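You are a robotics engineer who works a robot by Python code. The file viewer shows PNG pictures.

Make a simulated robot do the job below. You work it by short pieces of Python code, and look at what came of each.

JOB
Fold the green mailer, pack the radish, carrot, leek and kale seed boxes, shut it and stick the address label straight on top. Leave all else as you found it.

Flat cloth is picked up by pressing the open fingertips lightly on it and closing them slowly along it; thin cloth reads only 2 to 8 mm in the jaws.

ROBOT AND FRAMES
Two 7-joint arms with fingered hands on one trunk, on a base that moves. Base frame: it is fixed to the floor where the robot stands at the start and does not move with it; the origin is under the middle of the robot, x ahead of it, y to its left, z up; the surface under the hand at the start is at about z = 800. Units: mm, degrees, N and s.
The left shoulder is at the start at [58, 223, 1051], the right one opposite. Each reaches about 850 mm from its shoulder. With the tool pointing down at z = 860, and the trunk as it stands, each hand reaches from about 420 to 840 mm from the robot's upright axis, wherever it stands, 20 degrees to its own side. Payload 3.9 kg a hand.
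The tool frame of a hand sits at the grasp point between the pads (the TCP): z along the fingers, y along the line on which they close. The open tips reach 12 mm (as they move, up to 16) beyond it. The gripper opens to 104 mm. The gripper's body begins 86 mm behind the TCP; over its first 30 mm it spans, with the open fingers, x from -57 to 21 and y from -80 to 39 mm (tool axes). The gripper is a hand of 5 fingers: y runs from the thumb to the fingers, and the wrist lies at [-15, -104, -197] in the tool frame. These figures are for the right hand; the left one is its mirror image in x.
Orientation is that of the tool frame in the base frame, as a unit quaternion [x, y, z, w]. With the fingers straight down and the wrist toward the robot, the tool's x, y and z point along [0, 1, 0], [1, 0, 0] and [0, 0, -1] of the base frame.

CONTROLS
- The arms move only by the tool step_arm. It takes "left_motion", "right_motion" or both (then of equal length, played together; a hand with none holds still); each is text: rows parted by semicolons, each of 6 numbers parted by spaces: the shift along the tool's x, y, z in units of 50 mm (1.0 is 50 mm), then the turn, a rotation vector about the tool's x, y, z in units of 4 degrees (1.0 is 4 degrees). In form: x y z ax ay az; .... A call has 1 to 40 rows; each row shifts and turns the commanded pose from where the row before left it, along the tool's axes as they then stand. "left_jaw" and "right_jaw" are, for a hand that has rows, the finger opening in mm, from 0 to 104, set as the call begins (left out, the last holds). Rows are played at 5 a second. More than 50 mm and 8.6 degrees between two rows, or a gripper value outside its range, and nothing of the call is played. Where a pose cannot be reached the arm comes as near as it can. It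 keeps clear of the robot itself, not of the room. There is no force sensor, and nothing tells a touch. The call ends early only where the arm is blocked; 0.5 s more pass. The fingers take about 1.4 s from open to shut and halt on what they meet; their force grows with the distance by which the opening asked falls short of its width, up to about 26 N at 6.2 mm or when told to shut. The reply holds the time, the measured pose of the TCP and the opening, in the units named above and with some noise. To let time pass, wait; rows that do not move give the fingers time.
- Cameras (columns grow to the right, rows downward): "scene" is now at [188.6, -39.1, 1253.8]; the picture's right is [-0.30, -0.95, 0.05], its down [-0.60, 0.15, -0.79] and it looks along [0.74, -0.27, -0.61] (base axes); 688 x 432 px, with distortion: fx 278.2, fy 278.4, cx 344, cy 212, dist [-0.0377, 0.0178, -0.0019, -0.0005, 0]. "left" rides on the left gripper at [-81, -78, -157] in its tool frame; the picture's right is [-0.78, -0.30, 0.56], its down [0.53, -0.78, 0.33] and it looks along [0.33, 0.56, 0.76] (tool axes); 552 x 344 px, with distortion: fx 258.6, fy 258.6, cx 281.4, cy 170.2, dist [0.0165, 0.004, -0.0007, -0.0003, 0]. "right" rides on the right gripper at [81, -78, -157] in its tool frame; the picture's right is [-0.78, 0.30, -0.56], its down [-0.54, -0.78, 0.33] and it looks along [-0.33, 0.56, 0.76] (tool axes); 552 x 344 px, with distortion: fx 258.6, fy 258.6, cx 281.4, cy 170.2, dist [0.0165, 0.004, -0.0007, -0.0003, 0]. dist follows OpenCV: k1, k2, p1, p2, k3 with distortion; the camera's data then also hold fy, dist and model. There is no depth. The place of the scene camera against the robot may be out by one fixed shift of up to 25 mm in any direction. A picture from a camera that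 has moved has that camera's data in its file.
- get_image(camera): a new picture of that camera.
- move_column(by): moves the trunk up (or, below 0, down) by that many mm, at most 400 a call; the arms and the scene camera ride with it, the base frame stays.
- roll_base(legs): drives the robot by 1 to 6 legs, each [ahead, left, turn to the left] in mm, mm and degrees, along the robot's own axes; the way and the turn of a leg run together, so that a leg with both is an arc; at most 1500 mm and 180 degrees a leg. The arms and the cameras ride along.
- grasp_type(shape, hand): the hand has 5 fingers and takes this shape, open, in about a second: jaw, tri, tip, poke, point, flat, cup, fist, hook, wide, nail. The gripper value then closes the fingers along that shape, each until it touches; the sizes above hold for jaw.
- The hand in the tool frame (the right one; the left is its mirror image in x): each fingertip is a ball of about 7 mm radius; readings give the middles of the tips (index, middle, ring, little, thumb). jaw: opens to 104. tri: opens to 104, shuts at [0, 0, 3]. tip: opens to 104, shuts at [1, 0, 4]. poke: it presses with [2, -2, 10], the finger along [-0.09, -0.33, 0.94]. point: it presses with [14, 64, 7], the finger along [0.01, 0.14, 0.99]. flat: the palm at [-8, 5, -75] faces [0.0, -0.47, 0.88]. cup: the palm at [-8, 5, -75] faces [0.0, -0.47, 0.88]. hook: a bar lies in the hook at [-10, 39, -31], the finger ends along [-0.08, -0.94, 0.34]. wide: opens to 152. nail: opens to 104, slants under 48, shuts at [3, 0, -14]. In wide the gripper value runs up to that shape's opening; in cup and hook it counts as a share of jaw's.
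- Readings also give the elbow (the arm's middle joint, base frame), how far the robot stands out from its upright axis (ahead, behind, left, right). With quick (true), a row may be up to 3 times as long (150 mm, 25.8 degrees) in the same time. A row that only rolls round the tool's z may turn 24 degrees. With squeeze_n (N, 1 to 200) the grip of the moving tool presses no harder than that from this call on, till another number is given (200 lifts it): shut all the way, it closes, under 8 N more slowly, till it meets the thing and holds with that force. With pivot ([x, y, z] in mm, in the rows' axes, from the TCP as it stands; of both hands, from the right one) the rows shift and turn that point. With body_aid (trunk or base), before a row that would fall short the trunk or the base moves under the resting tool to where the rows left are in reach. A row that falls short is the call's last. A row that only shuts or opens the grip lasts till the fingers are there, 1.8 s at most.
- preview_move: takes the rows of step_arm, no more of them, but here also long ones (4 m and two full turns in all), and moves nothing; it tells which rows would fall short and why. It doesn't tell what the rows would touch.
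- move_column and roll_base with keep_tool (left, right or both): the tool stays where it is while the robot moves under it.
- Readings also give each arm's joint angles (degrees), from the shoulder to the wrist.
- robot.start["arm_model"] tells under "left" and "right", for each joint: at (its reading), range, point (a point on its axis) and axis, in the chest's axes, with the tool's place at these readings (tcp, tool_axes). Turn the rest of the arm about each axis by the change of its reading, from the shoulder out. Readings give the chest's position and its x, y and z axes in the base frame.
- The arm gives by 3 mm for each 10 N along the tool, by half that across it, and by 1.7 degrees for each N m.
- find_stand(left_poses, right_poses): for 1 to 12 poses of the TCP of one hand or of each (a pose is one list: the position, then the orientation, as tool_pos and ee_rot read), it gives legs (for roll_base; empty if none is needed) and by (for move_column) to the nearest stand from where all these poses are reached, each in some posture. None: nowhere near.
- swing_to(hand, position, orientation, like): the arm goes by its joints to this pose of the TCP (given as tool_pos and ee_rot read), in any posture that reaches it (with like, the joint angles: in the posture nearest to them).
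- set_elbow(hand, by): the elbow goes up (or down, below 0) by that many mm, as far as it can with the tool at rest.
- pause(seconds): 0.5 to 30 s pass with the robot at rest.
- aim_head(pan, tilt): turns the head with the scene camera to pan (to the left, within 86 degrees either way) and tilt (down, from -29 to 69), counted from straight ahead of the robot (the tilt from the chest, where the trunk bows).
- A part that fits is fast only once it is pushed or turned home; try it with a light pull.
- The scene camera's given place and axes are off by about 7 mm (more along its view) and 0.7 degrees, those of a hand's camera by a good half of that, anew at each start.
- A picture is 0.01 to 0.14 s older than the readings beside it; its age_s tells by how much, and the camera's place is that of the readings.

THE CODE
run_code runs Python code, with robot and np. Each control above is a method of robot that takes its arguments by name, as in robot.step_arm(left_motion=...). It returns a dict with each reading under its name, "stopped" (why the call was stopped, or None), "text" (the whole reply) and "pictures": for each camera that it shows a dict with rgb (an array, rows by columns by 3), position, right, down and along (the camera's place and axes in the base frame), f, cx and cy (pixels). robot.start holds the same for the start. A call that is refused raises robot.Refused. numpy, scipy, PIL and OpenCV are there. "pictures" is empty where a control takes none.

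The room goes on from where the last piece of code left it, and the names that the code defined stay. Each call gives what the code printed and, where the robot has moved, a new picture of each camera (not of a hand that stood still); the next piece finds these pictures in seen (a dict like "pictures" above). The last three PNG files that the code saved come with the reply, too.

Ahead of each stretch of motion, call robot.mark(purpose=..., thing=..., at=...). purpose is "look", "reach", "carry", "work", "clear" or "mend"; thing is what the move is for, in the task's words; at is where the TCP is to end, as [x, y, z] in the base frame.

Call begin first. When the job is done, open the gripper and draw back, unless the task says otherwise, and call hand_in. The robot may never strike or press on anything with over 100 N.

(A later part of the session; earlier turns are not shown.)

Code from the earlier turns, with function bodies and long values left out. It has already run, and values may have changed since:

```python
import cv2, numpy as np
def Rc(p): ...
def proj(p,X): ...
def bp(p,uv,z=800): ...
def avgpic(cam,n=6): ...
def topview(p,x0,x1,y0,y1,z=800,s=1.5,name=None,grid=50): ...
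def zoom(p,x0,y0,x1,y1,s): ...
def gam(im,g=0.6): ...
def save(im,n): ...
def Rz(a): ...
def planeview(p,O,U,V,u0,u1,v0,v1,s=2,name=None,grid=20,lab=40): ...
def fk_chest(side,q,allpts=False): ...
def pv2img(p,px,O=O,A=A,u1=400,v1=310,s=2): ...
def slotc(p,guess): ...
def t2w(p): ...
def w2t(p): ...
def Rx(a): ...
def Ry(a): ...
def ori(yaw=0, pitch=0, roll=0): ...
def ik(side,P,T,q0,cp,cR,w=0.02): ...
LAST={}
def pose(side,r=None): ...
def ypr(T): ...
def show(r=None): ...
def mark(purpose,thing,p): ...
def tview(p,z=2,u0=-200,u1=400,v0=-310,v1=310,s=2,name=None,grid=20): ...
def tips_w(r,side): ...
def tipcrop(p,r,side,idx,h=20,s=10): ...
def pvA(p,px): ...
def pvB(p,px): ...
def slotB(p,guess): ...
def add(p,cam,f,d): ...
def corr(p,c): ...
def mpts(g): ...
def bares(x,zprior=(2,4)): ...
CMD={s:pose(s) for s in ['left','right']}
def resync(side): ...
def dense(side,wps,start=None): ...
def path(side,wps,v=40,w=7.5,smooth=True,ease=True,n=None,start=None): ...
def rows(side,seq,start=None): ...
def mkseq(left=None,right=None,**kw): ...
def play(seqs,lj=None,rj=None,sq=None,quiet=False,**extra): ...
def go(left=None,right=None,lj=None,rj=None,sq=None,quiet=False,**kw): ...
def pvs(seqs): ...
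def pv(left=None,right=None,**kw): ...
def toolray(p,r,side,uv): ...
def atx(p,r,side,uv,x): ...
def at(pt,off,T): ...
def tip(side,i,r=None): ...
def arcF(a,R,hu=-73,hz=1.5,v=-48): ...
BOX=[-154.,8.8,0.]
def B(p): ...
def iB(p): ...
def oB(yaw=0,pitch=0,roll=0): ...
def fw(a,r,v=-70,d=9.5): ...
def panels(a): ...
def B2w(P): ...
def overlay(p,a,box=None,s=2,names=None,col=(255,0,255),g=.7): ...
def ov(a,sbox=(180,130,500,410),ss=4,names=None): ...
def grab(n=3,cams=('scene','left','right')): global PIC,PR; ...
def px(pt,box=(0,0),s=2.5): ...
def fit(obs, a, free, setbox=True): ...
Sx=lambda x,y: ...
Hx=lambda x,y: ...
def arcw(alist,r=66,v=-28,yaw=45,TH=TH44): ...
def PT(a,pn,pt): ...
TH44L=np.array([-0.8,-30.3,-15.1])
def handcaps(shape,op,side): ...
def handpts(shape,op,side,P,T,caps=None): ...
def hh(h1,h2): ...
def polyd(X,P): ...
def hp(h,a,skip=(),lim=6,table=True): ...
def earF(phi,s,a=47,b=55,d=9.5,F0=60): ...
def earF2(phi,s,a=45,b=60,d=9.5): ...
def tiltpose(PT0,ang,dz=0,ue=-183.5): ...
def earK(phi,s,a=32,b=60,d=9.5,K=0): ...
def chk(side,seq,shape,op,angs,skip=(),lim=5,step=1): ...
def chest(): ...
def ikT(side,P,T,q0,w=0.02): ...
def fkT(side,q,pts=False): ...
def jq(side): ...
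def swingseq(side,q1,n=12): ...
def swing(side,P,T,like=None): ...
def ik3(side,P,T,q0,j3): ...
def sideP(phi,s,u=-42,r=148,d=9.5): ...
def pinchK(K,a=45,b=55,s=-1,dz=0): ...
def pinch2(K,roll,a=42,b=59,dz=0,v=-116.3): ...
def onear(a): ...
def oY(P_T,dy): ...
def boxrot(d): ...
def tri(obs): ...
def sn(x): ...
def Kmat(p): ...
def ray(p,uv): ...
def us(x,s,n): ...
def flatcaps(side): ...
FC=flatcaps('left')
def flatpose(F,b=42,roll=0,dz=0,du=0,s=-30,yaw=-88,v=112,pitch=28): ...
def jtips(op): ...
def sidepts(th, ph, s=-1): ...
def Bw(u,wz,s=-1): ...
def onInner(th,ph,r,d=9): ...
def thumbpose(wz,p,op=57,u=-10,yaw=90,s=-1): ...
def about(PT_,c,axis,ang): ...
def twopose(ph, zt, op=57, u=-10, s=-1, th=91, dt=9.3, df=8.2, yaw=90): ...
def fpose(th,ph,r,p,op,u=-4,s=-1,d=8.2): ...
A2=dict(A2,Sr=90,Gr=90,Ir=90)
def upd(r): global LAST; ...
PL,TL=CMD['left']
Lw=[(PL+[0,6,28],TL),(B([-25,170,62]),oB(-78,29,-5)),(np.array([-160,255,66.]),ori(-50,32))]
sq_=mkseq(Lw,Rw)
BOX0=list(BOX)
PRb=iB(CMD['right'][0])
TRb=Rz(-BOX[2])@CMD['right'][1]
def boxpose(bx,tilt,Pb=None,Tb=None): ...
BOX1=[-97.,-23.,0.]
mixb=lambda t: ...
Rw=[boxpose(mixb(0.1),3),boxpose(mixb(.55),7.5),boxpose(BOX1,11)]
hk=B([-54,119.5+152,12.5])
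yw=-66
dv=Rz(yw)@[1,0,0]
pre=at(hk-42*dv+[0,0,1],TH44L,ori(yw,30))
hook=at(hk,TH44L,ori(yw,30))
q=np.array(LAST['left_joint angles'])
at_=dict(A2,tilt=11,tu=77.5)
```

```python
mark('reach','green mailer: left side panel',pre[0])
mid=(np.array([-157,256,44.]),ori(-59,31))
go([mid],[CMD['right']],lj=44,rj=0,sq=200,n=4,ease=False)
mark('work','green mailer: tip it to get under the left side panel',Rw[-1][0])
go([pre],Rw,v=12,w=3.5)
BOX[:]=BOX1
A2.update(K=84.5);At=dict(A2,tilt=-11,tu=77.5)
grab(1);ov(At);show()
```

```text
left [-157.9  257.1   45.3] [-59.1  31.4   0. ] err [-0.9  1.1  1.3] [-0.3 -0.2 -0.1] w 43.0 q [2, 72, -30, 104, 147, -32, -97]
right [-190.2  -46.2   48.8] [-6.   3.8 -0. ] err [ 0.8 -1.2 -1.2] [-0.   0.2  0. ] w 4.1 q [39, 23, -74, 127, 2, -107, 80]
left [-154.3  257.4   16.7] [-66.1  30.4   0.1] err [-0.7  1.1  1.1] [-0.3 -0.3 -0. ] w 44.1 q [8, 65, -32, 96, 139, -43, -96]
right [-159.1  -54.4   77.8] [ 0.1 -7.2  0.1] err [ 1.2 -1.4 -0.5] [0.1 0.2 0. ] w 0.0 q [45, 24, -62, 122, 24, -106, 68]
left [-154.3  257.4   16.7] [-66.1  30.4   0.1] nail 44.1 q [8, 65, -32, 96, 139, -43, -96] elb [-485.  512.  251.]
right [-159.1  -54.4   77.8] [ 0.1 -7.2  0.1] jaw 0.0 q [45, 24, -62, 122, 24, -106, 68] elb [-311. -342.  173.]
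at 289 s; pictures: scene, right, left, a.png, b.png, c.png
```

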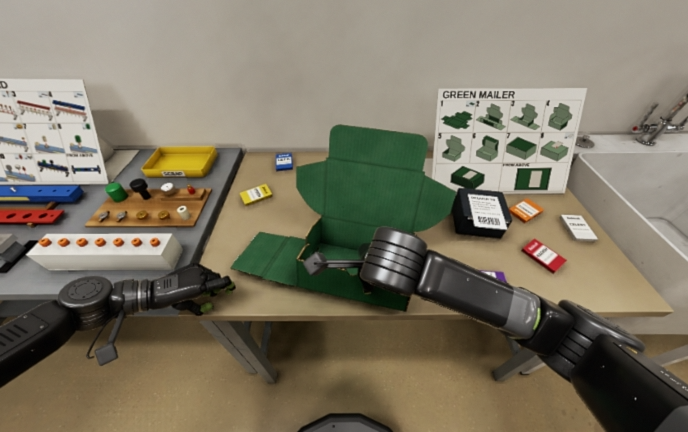

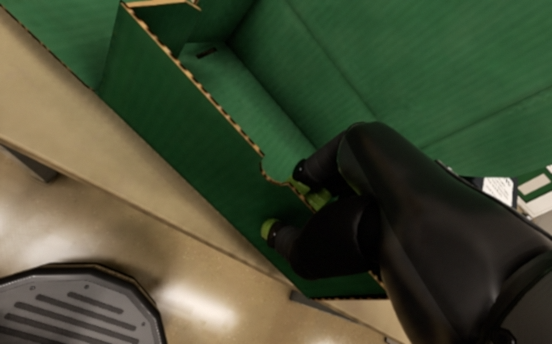

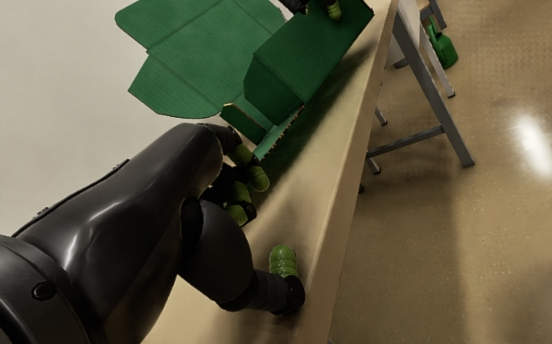

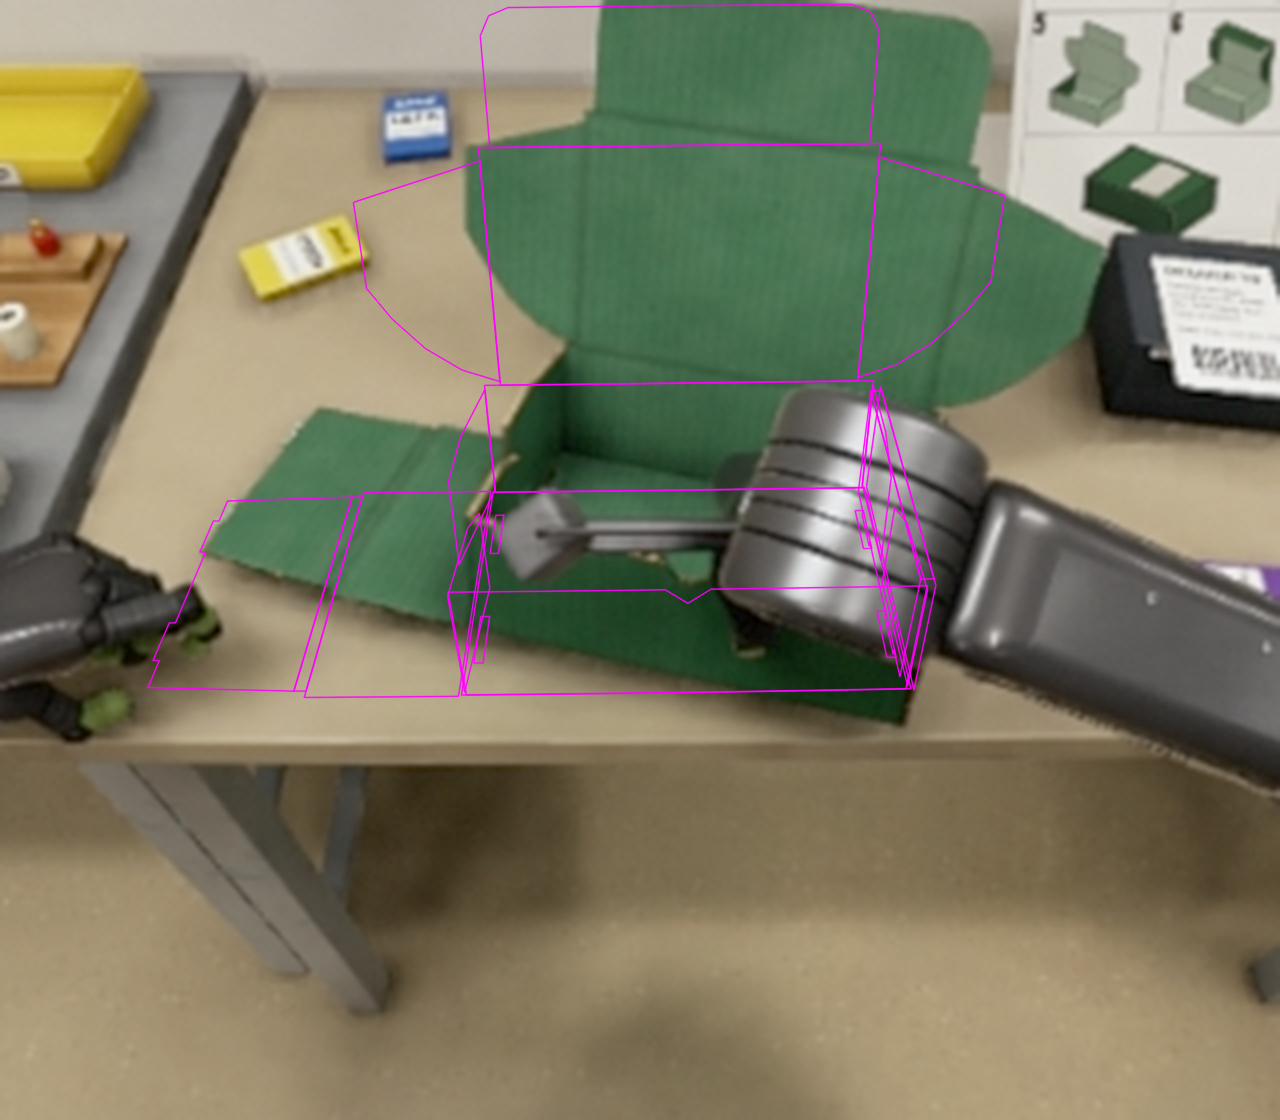

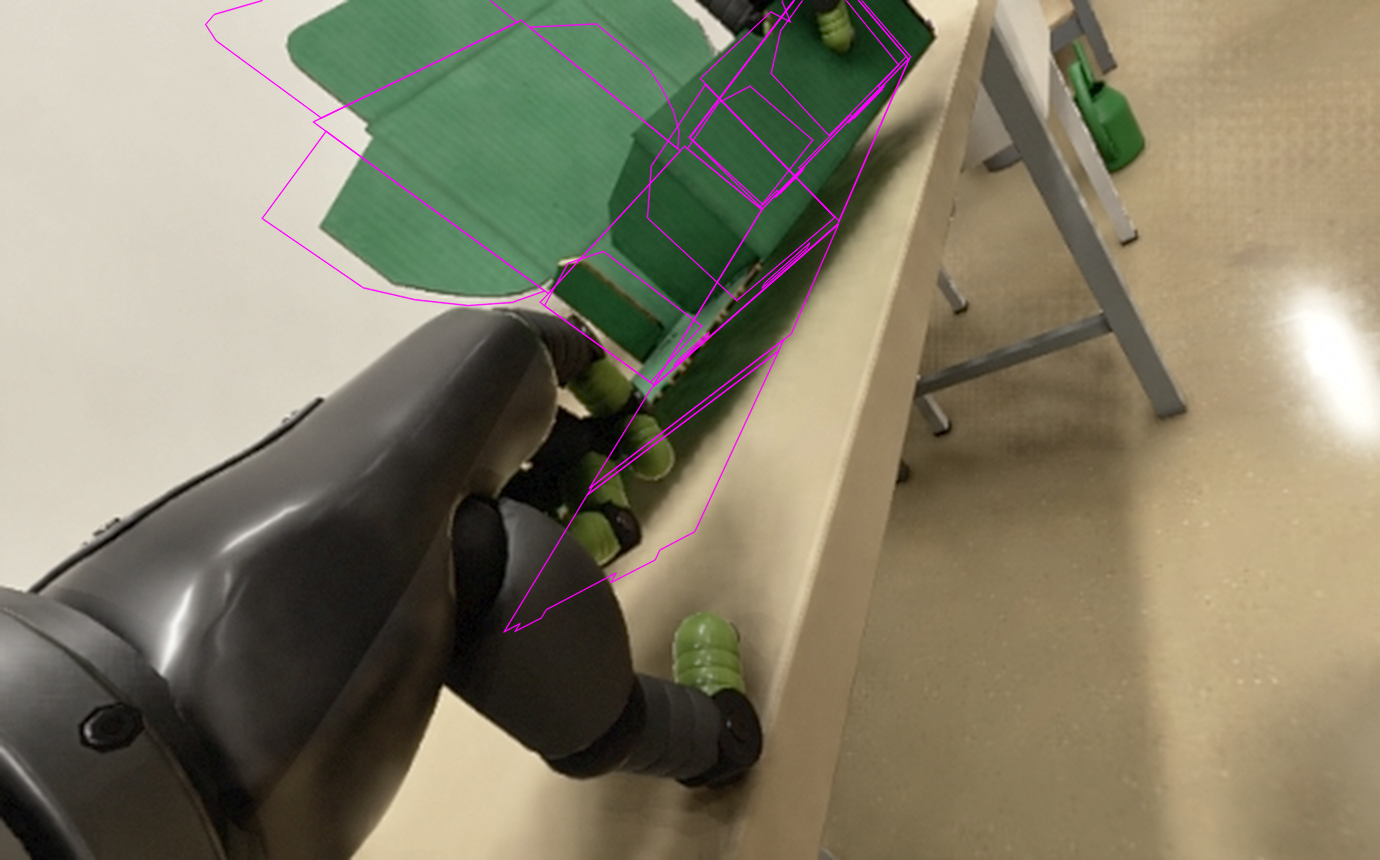

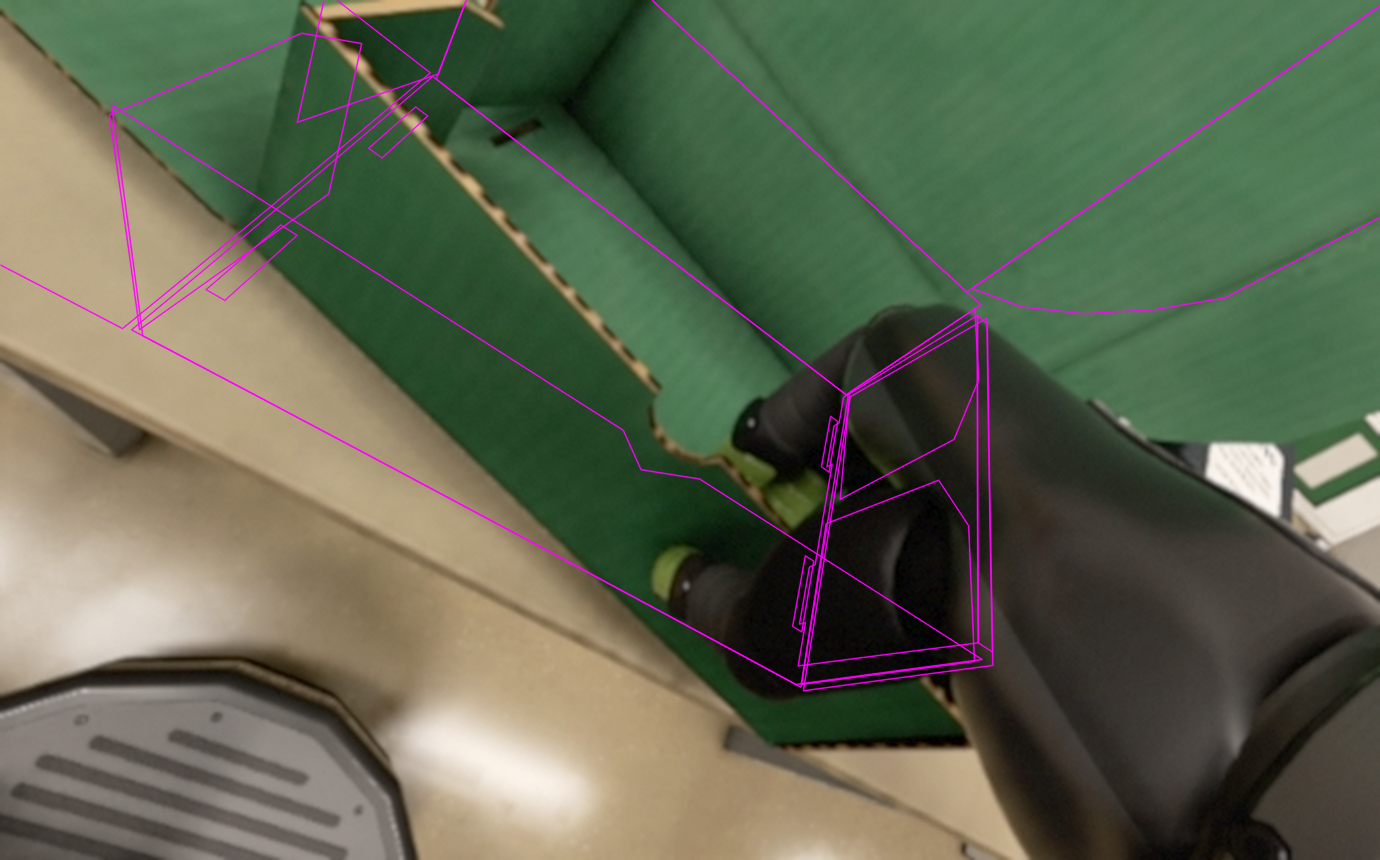

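```python
for n,Pn in panels({}).items():
    if n in ('Il','Sl','F','K','L','T','fl','fr','base','eFl','eKl') or True: print(n,Pn[:,:2].round(1).tolist())
print(Sx(0,0),Hx(100,100))
```

```text
base [[-76.5, -118.0], [-76.5, 118.0], [76.5, 118.0], [76.5, -118.0]]
F [[-76.5, -115.4], [-157.0, -115.4], [-157.0, -11.0], [-147.0, 0.0], [-157.0, 11.0], [-157.0, 115.4], [-76.5, 115.4]]
K [[76.5, -116.5], [157.0, -116.5], [157.0, 116.5], [76.5, 116.5]]
L [[157.0, -107.0], [306.5, -107.0], [306.5, 107.0], [157.0, 107.0]]
T [[306.5, -101.0], [366.0, -101.0], [376.0, -96.0], [380.0, -86.0], [380.0, 86.0], [376.0, 96.0], [366.0, 101.0], [306.5, 101.0]]
eFl [[-79.0, 116.0], [-79.0, 187.0], [-139.0, 187.0], [-152.0, 163.0], [-154.0, 116.0]]
eKl [[79.0, 116.5], [79.0, 188.0], [139.0, 188.0], [152.0, 163.0], [154.0, 116.5]]
fl [[159.5, 107.0], [168.0, 129.0], [183.0, 149.0], [203.0, 166.0], [223.0, 178.0], [276.0, 178.0], [299.0, 107.0]]
Sl [[-77.3, 119.5], [-77.3, 200.5], [77.3, 200.5], [77.3, 119.5]]
Gl [[-73.3, 200.5], [-73.3, 207.0], [73.3, 207.0], [73.3, 200.5]]
Il [[-73.3, 207.0], [-70.6, 285.5], [-53.0, 285.5], [-53.0, 289.0], [-27.0, 289.0], [-27.0, 285.5], [27.0, 285.5], [27.0, 289.0], [53.0, 289.0], [53.0, 285.5], [70.6, 285.5], [73.3, 207.0]]
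slotl1 [[24.0, 109.0], [56.0, 109.0], [56.0, 114.0], [24.0, 114.0]]
slotl-1 [[-24.0, 109.0], [-56.0, 109.0], [-56.0, 114.0], [-24.0, 114.0]]
eFr [[-79.0, -116.0], [-79.0, -187.0], [-139.0, -187.0], [-152.0, -163.0], [-154.0, -116.0]]
eKr [[79.0, -116.5], [79.0, -188.0], [139.0, -188.0], [152.0, -163.0], [154.0, -116.5]]
fr [[159.5, -107.0], [168.0, -129.0], [183.0, -149.0], [203.0, -166.0], [223.0, -178.0], [276.0, -178.0], [299.0, -107.0]]
Sr [[-77.3, -119.5], [-77.3, -200.5], [77.3, -200.5], [77.3, -119.5]]
Gr [[-73.3, -200.5], [-73.3, -207.0], [73.3, -207.0], [73.3, -200.5]]
Ir [[-73.3, -207.0], [-70.6, -285.5], [-53.0, -285.5], [-53.0, -289.0], [-27.0, -289.0], [-27.0, -285.5], [27.0, -285.5], [27.0, -289.0], [53.0, -289.0], [53.0, -285.5], [70.6, -285.5], [73.3, -207.0]]
slotr1 [[24.0, -109.0], [56.0, -109.0], [56.0, -114.0], [24.0, -114.0]]
slotr-1 [[-24.0, -109.0], [-56.0, -109.0], [-56.0, -114.0], [-24.0, -114.0]]
[179.625 129.625] [39.7 39.7]
at 289 s; pictures: none, as the robot has not moved
```

```python
obs=[('scene','Il',(-70.6,285.5),Sx(207,553)),('scene','Il',(70.6,285.5),Sx(319,408)),('scene','base',(-77,-119.5),Sx(904,724)),('scene','base',(76.5,116),Sx(561,452)),
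('scene','fl',(276,178),Sx(467,146)),('scene','fr',(276,-178),Sx(1104,245)),('scene','L',(306.5,107),Sx(587,112)),('scene','L',(306.5,-107),Sx(977,168)),
('left','base',(-77,-119.5),Hx(935,37)),('left','F',(-157,115.4),Hx(635,135)),('left','fl',(276,178),Hx(321,227)),('left','base',(-76.5,117),Hx(762,260)),
('right','F',(-157,115.4),Hx(304,8)),('right','base',(-76.5,117),Hx(250,238)),('right','base',(76.5,116),Hx(563,103)),('right','base',(-77,-119.5),Hx(778,746))]
At['roll']=0
BOX[2]=-14
At=fit(obs,At,['u','v','a','tilt','K','roll','F'])
ov(At);print(BOX)
print(np.array([B(p) for p in panels(At)['Il']]).round(0))
```

```text
{'u': -89.9, 'v': -40.2, 'a': -14.9, 'tilt': -11.7, 'K': 83.5, 'roll': -0.5, 'F': 90.8} res [-0.1  0.5  0.9  0.2  1.4  0.4  0.4 -0.4  0.5  0.2  0.2 -1.   0.2  0.   0.6 -0.3  0.8 -0.9  2.  -0.2 -0.1 -0.7  2.5  0.7  0.2 -0.6 -0.2 -1.8 -0.8  0.5  0.1
 -1.8]
[-89.91880300967722, -40.239889817616586, -14.93801386191885]
[[-105.  178.   29.]
 [ -82.  253.   28.]
 [ -66.  249.   24.]
 [ -65.  252.   24.]
 [ -40.  246.   19.]
 [ -41.  242.   19.]
 [  10.  229.    8.]
 [  11.  232.    8.]
 [  36.  225.    3.]
 [  35.  222.    3.]
 [  51.  218.   -1.]
 [  34.  141.   -1.]]
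at 289 s; pictures: a.png, b.png, c.png
```

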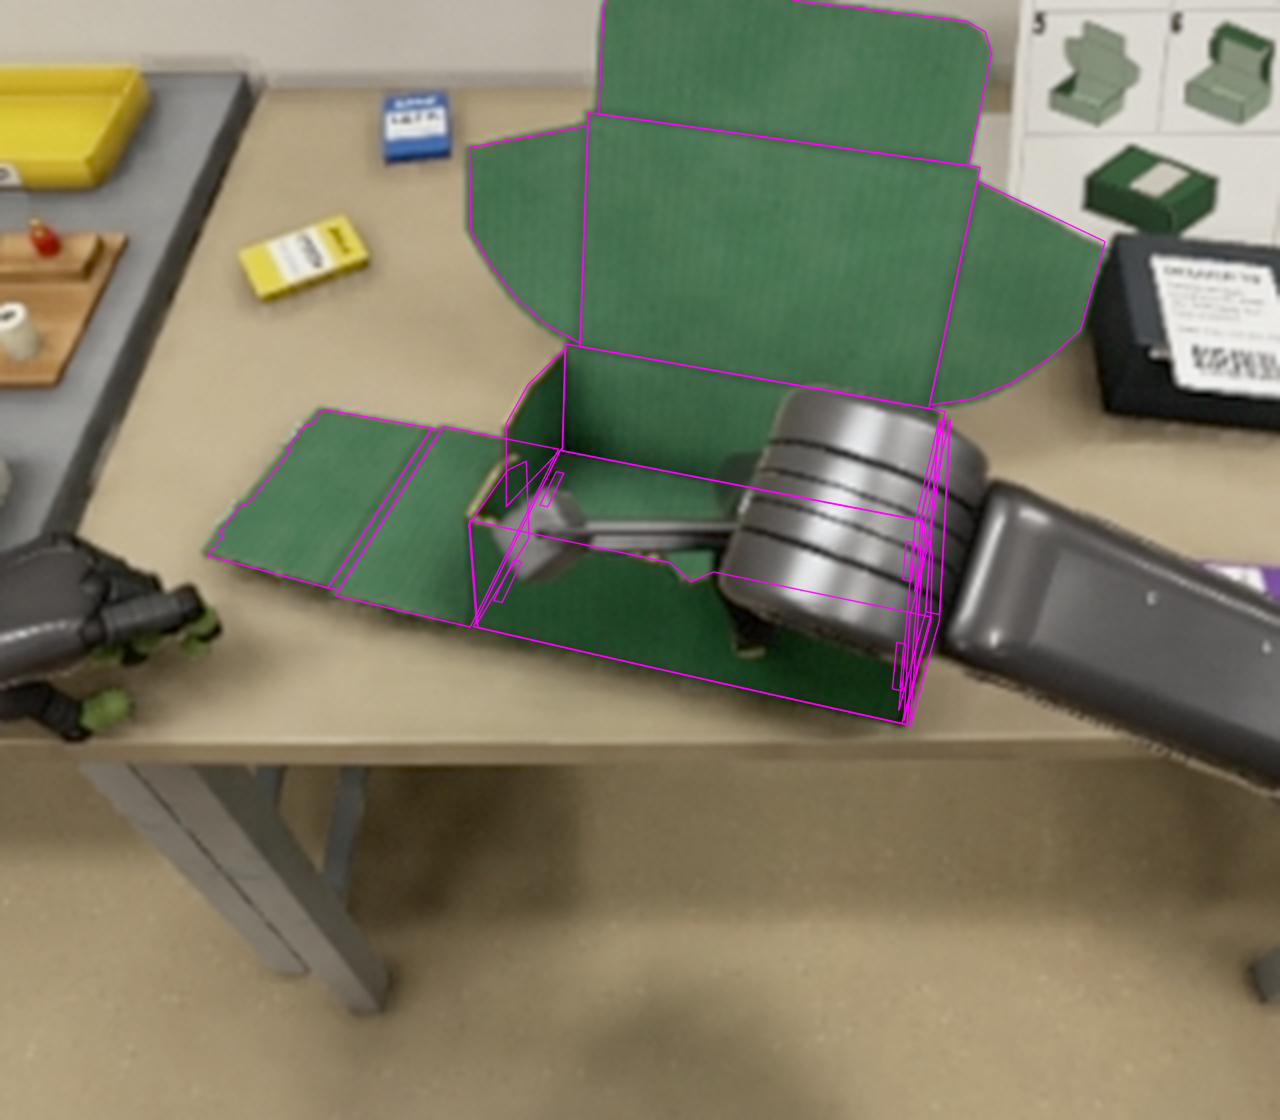

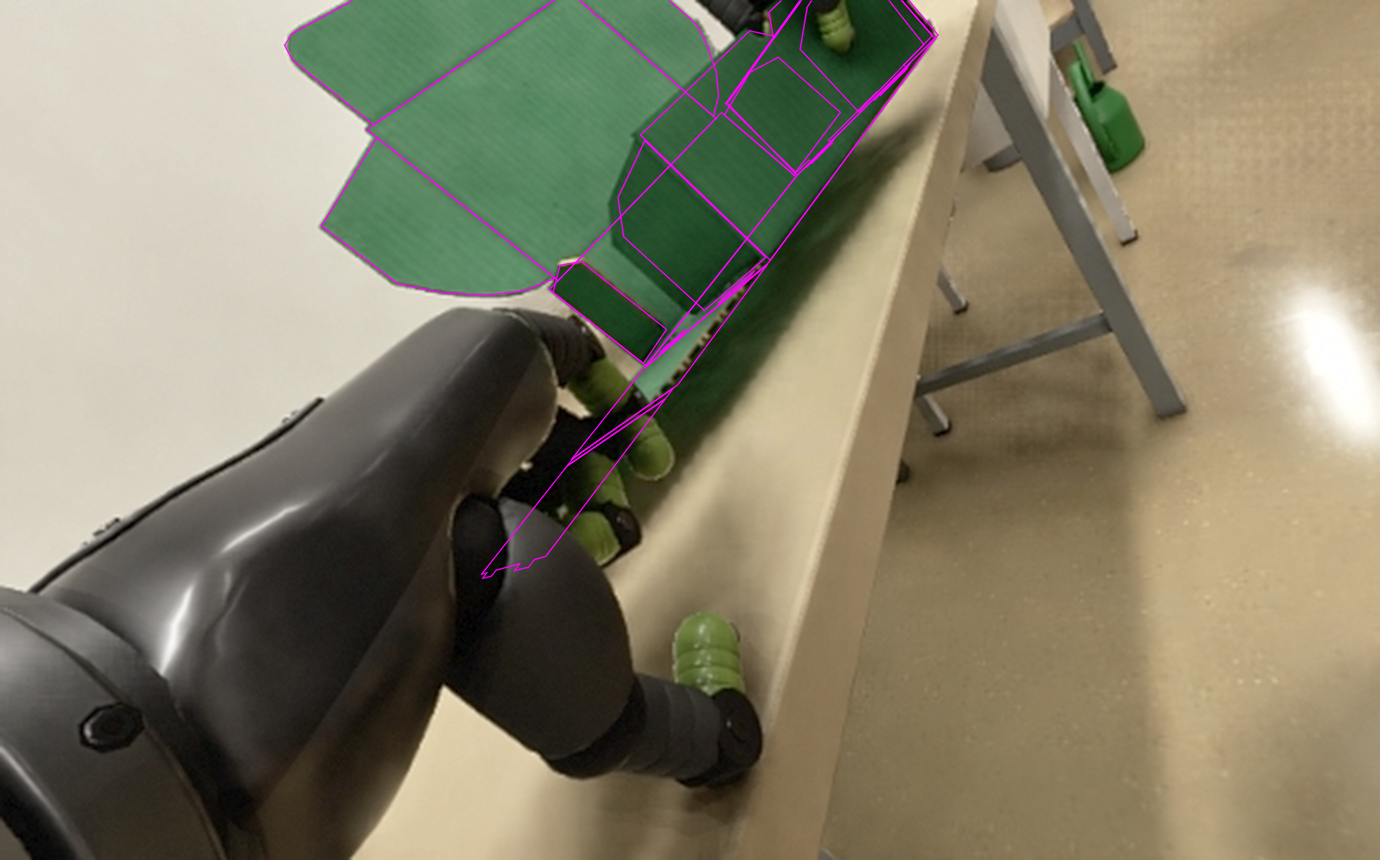

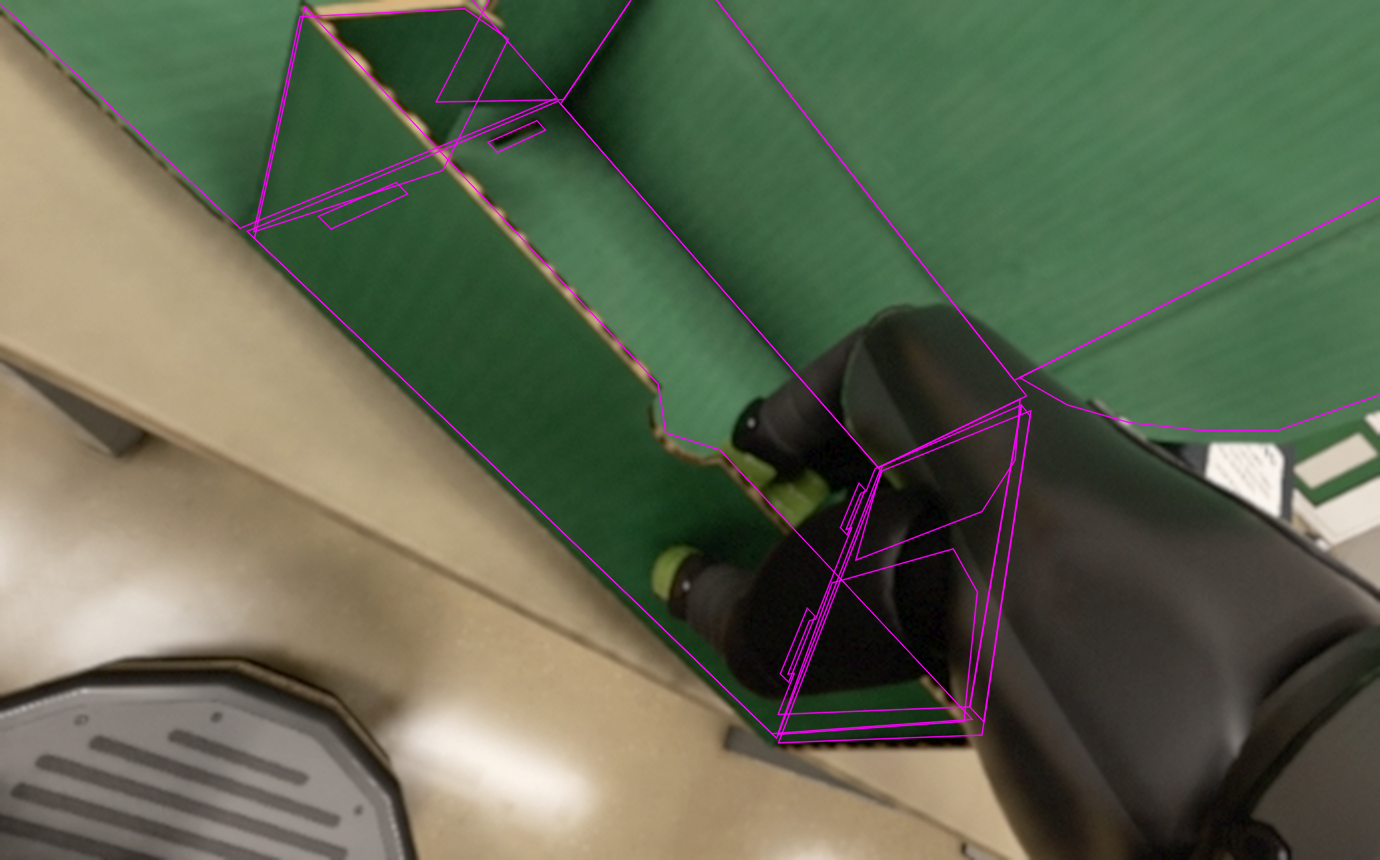

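```python
Pb,Tb=about((iB(CMD['right'][0]),Rz(-BOX[2])@CMD['right'][1]),np.array([77.5,0,.5]),[0,1,0],-11.7)
PRb,TRb=Pb,Tb;print(PRb.round(1),ypr(TRb).round(1))
BOX0=list(BOX)
Rw=[boxpose(mixb(.5),11.6),boxpose(BOX1,11.5)]
BOX[:]=BOX1
hk=B([-53,119.5+152,12.5])
hook=at(hk,TH44L,ori(yw,32))
Lw=[at(hk-30*dv+[0,0,.5],TH44L,ori(yw,32)),hook]
pv(Lw,Rw,v=10,w=3.5)
mark('reach','green mailer: thumb under the left side panel',hook[0])
go(Lw,Rw,v=10,w=3.5)
At.update(tilt=-11.5,roll=0)
grab(1);ov(At);show()
```

```text
[-77.5 -30.5  47.8] [14.9  4.3 -3. ]
6 rows: every row is in reach
left fingertips at the last pose, as now bent (base frame): [[564.0, 151.0, 843.0], [569.0, 198.0, 854.0], [584.0, 206.0, 859.0], [595.0, 212.0, 864.0], [558.0, 201.0, 813.0]]
right fingertips at the last pose, as now bent (base frame): [[460.0, -77.0, 874.0], [456.0, -95.0, 874.0], [452.0, -111.0, 878.0], [455.0, -125.0, 889.0], [448.0, -80.0, 876.0]]
left [-135.5  217.6   17.1] [-66.   31.8   0.1] err [ 0.  -0.5  1.3] [ 0.2  0.1 -0. ] w 44.1 q [13, 60, -35, 96, 134, -40, -91]
right [-161.4  -55.    77.5] [14.9 -6.9 -0.3] err [ 0.5 -1.5 -0.3] [-0.2  0.  -0. ] w 0.0 q [46, 28, -62, 123, 30, -96, 57]
left [-135.5  217.6   17.1] [-66.   31.8   0.1] nail 44.1 q [13, 60, -35, 96, 134, -40, -91] elb [-472.  497.  227.]
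right [-161.4  -55.    77.5] [14.9 -6.9 -0.3] jaw 0.0 q [46, 28, -62, 123, 30, -96, 57] elb [-309. -364.  187.]
at 290 s; pictures: scene, right, left, a.png, b.png, c.png
```

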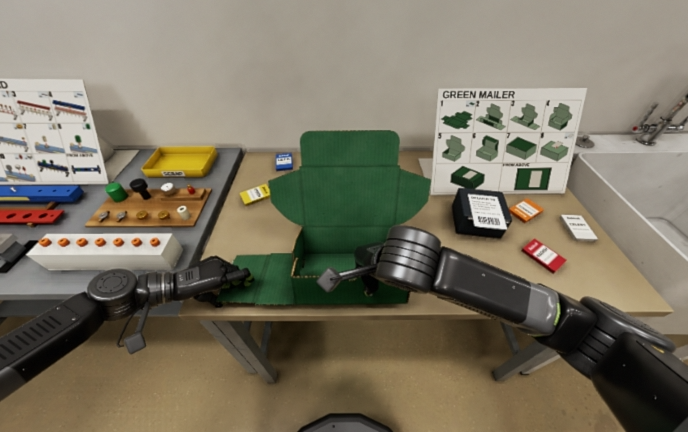

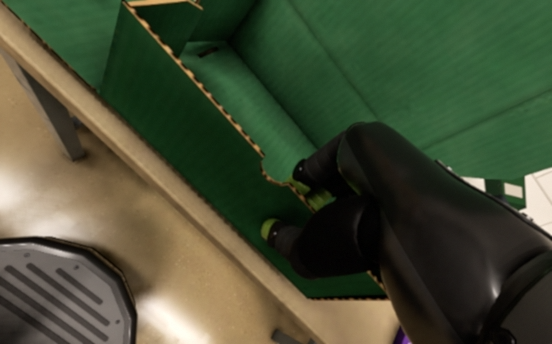

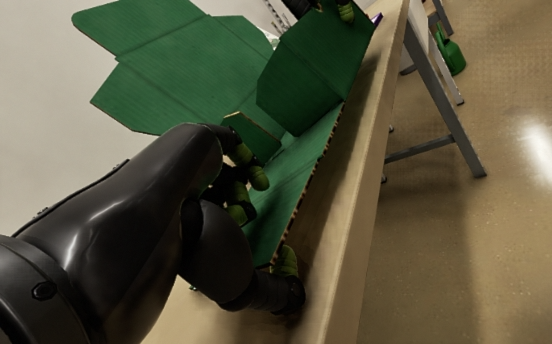

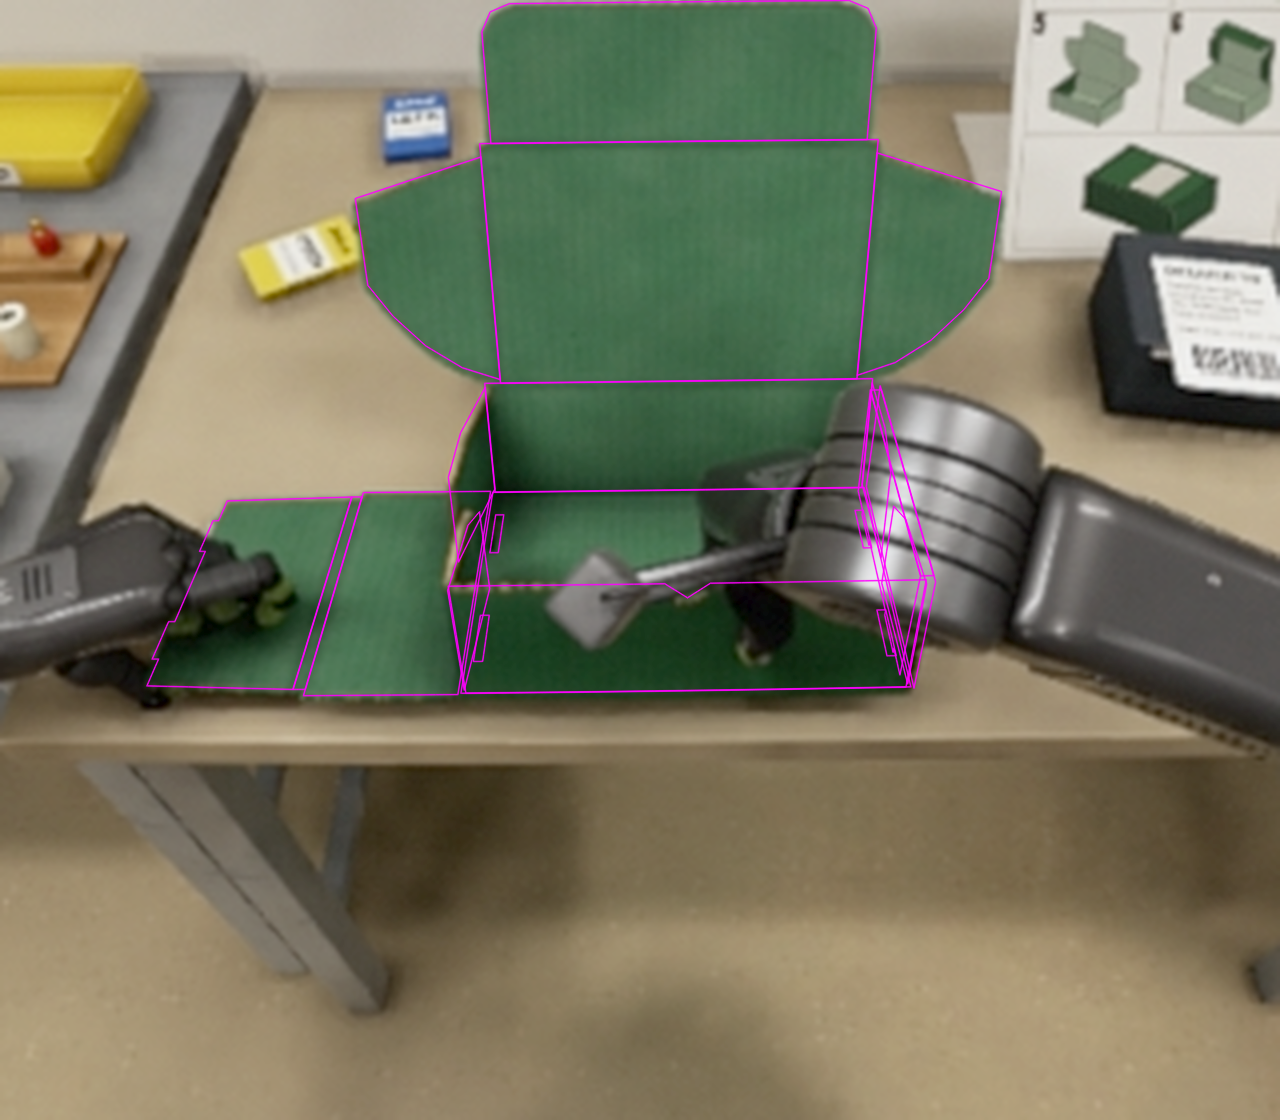

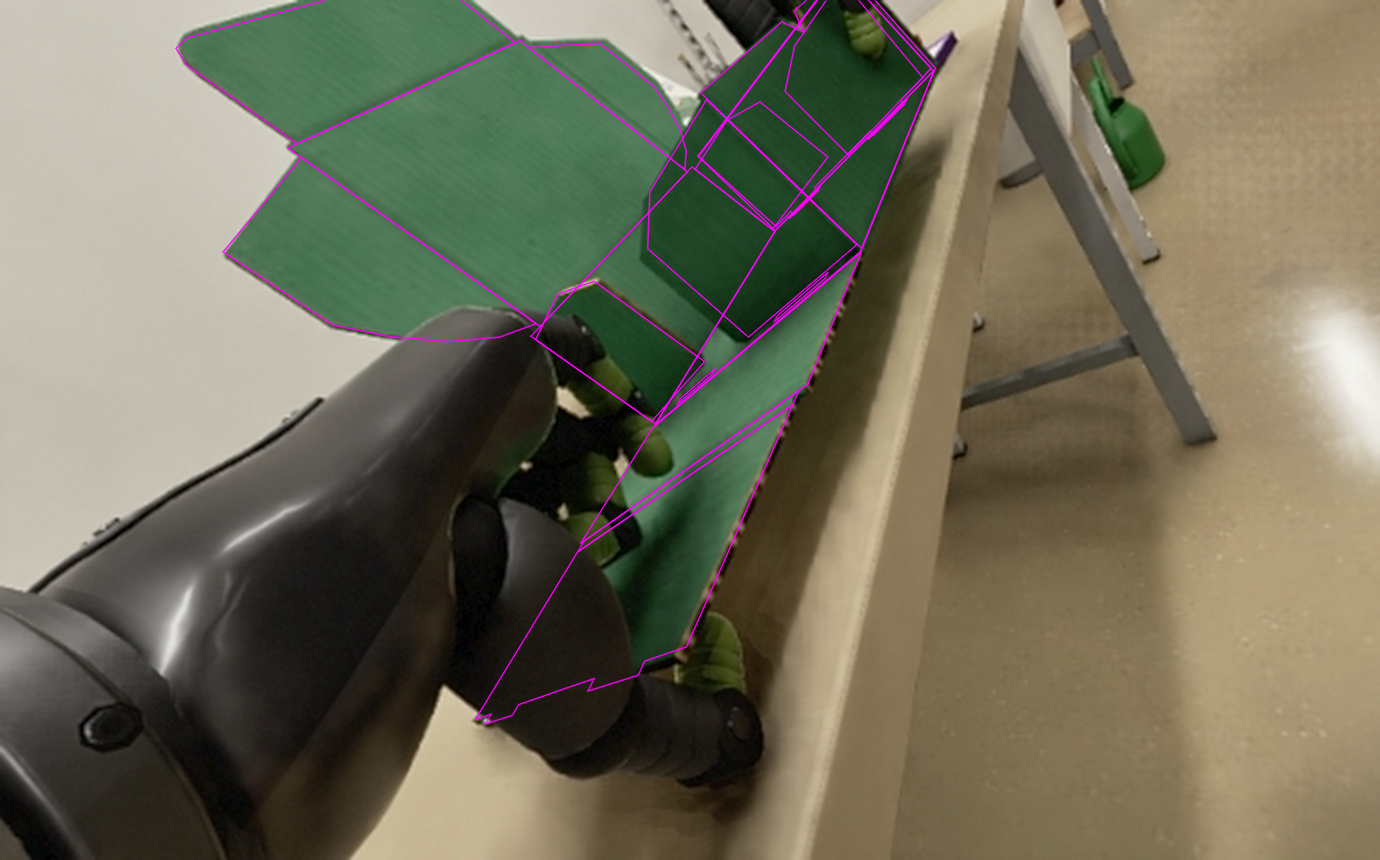

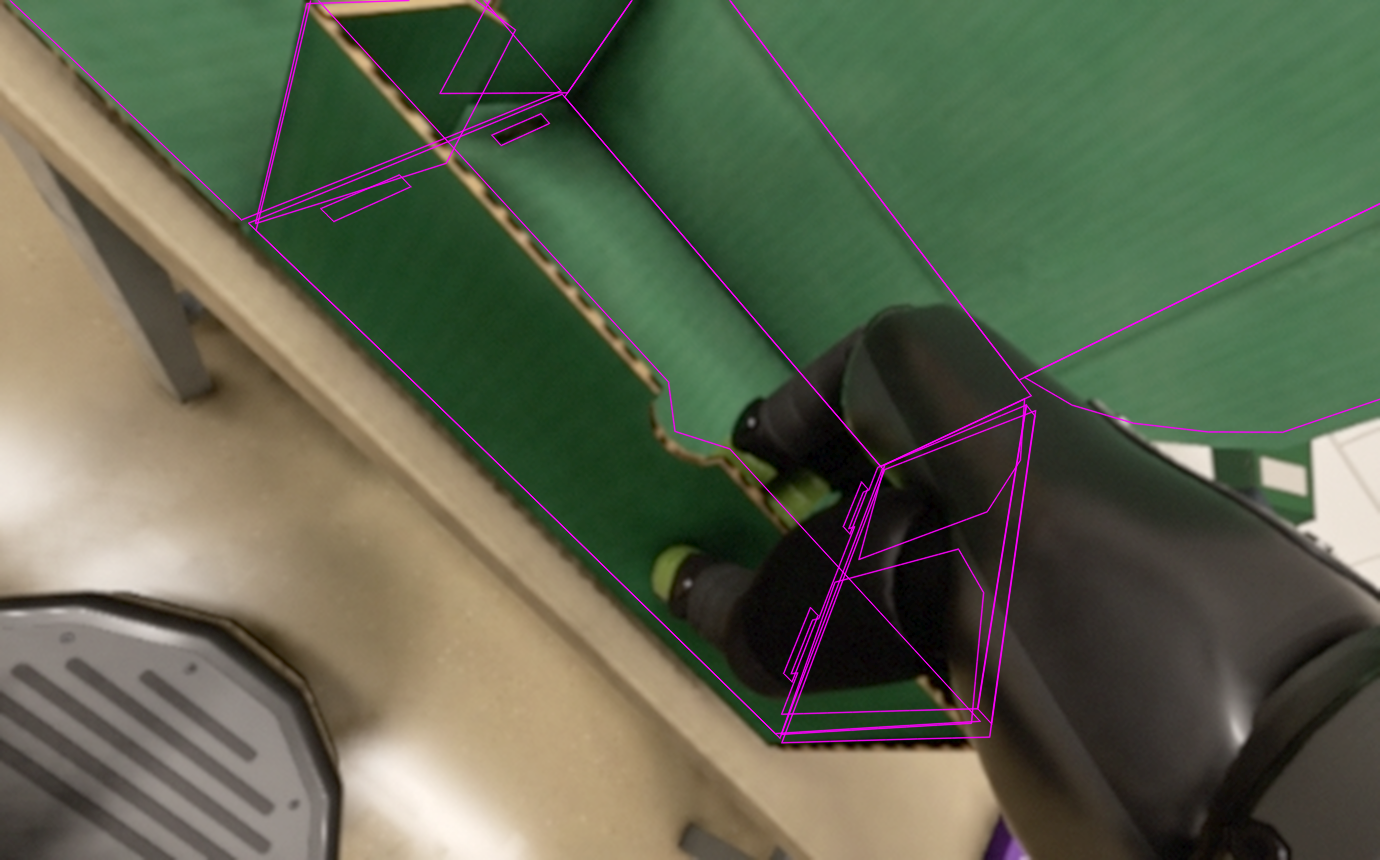

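```python
def lthumb(th,ph,r,yaw,p,u=-47,d=9.7):
    # r measured on the inner wall from its hinge
    return at(Bw(u,onInner(th,ph,r,d),1),TH44L,oB(yaw,p))
def angL(th,ph,**k): return dict(A2,Sl=th,Gl=ph/2,Il=ph/2,eFl=96,eKl=80 if th<70 else 91,**k)
Rdown=boxpose(BOX1,0);Rdown=(Rdown[0]-[0,0,3],Rdown[1])
hr=handpts('jaw',0,'right',*Rdown)
LS=[(14,0,63.5,-66,32),(30,0,62,-66,32),(50,0,59.5,-66,31),(70,0,57.5,-66,29),(90,0,55.5,-66,26),(91,25,53,-66,22),(91,50,50.5,-66,17),(91,75,48,-66,12),(91,100,45.5,-66,7)]
q=np.array(LAST['left_joint angles'])
for s_ in LS:
    P,T=lthumb(*s_);hl=handpts('nail',44,'left',P,T);q,e=ik3('left',P,T,q,q[2])
    print(s_,iB(P).round(0),hh(hl,hr),hp(hl,angL(*s_[:2]),lim=8),q.round(0),round(e,1),(P+T@[15,-104,-197]).round(0))
```

```text
(14, 0, 63.5, -66, 32) [-33. 238.  32.] (216, 'idx', 'idx') {('th', 'Il'): 5, ('thT', 'Il'): 0} [ 14.  61. -35.  97. 132. -40. -87.] 0.0 [-194.  397.  144.]
(30, 0, 62, -66, 32) [-33. 223.  71.] (202, 'idx', 'palm') {('thT', 'Il'): 0} [ 17.  63. -35. 104. 128. -38. -78.] 0.0 [-194.  382.  183.]
(50, 0, 59.5, -66, 31) [-33. 191. 111.] (171, 'idx', 'palm') {('thT', 'Il'): 0} [ 21.  63. -35. 111. 116. -36. -61.] 0.0 [-193.  348.  226.]
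(70, 0, 57.5, -66, 29) [-33. 148. 136.] (135, 'idx', 'palm') {('thT', 'Il'): 0, ('mid', 'Il'): 7} [ 26.  57. -35. 117.  96. -39. -39.] 0.0 [-192.  301.  258.]
(90, 0, 55.5, -66, 26) [-32.  99. 144.] (92, 'idxT', 'palm') {('thT', 'Il'): 0, ('mid', 'Il'): 5} [ 30.  47. -35. 119.  78. -48. -23.] 0.0 [-189.  246.  276.]
(91, 25, 53, -66, 22) [-33.  72. 138.] (66, 'idxT', 'palm') {('thT', 'Il'): 0, ('mid', 'Il'): 6} [ 31.  39. -35. 119.  69. -57. -17.] 0.0 [-185.  210.  282.]
(91, 50, 50.5, -66, 17) [-33.  52. 122.] (43, 'idxT', 'palm') {('thT', 'Il'): 0} [ 31.  31. -35. 117.  61. -66. -15.] 0.0 [-180.  178.  280.]
(91, 75, 48, -66, 12) [-33.  40. 100.] (28, 'idx', 'palm') {('thT', 'Il'): 0} [ 30.  25. -35. 115.  55. -72. -16.] 0.0 [-174.  154.  271.]
(91, 100, 45.5, -66, 7) [-33.  38.  76.] (24, 'idxT', 'idx') {('th', 'Il'): 4, ('thT', 'Il'): 0} [ 29.  21. -35. 112.  51. -77. -17.] 0.0 [-168.  137.  259.]
at 290 s; pictures: none, as the robot has not moved
```

```python
Lw=[at(B([-48,271,15]),TH44L,oB(-66,32)),lthumb(*LS[0])]
Rw=[boxpose(BOX1,5),Rdown]
s1=mkseq(Lw,Rw,v=10,w=3.5,ease=False)
L2=path('left',[lthumb(*s_) for s_ in LS[1:4]],v=18,w=4,start=s1['left'][-1])
mark('work','green mailer: raise the left side wall',L2[-1][0])
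play({'left':s1['left']+L2,'right':s1['right']})
A2.update(K=At['K'],F=90.8)
grab(1);ov(angL(70,0));show()
```

```text
left [-130.3  125.   136.3] [-66.2  29.6  -0. ] err [-0.8  0.4  0.4] [-0.6 -0.2 -0.2] w 44.1 q [37, 64, -51, 117, 106, -30, -44]
right [-173.6  -54.3   47.6] [14.6  4.4 -3. ] err [ 0.9 -0.8  2.8] [-0.  -0.1 -0.3] w 0.0 q [39, 31, -70, 128, 9, -90, 61]
left [-130.3  125.   136.3] [-66.2  29.6  -0. ] nail 44.1 q [37, 64, -51, 117, 106, -30, -44] elb [-418.  503.  272.]
right [-173.6  -54.3   47.6] [14.6  4.4 -3. ] jaw 0.0 q [39, 31, -70, 128, 9, -90, 61] elb [-340. -380.  167.]
at 293 s; pictures: scene, right, left, a.png, b.png, c.png
```

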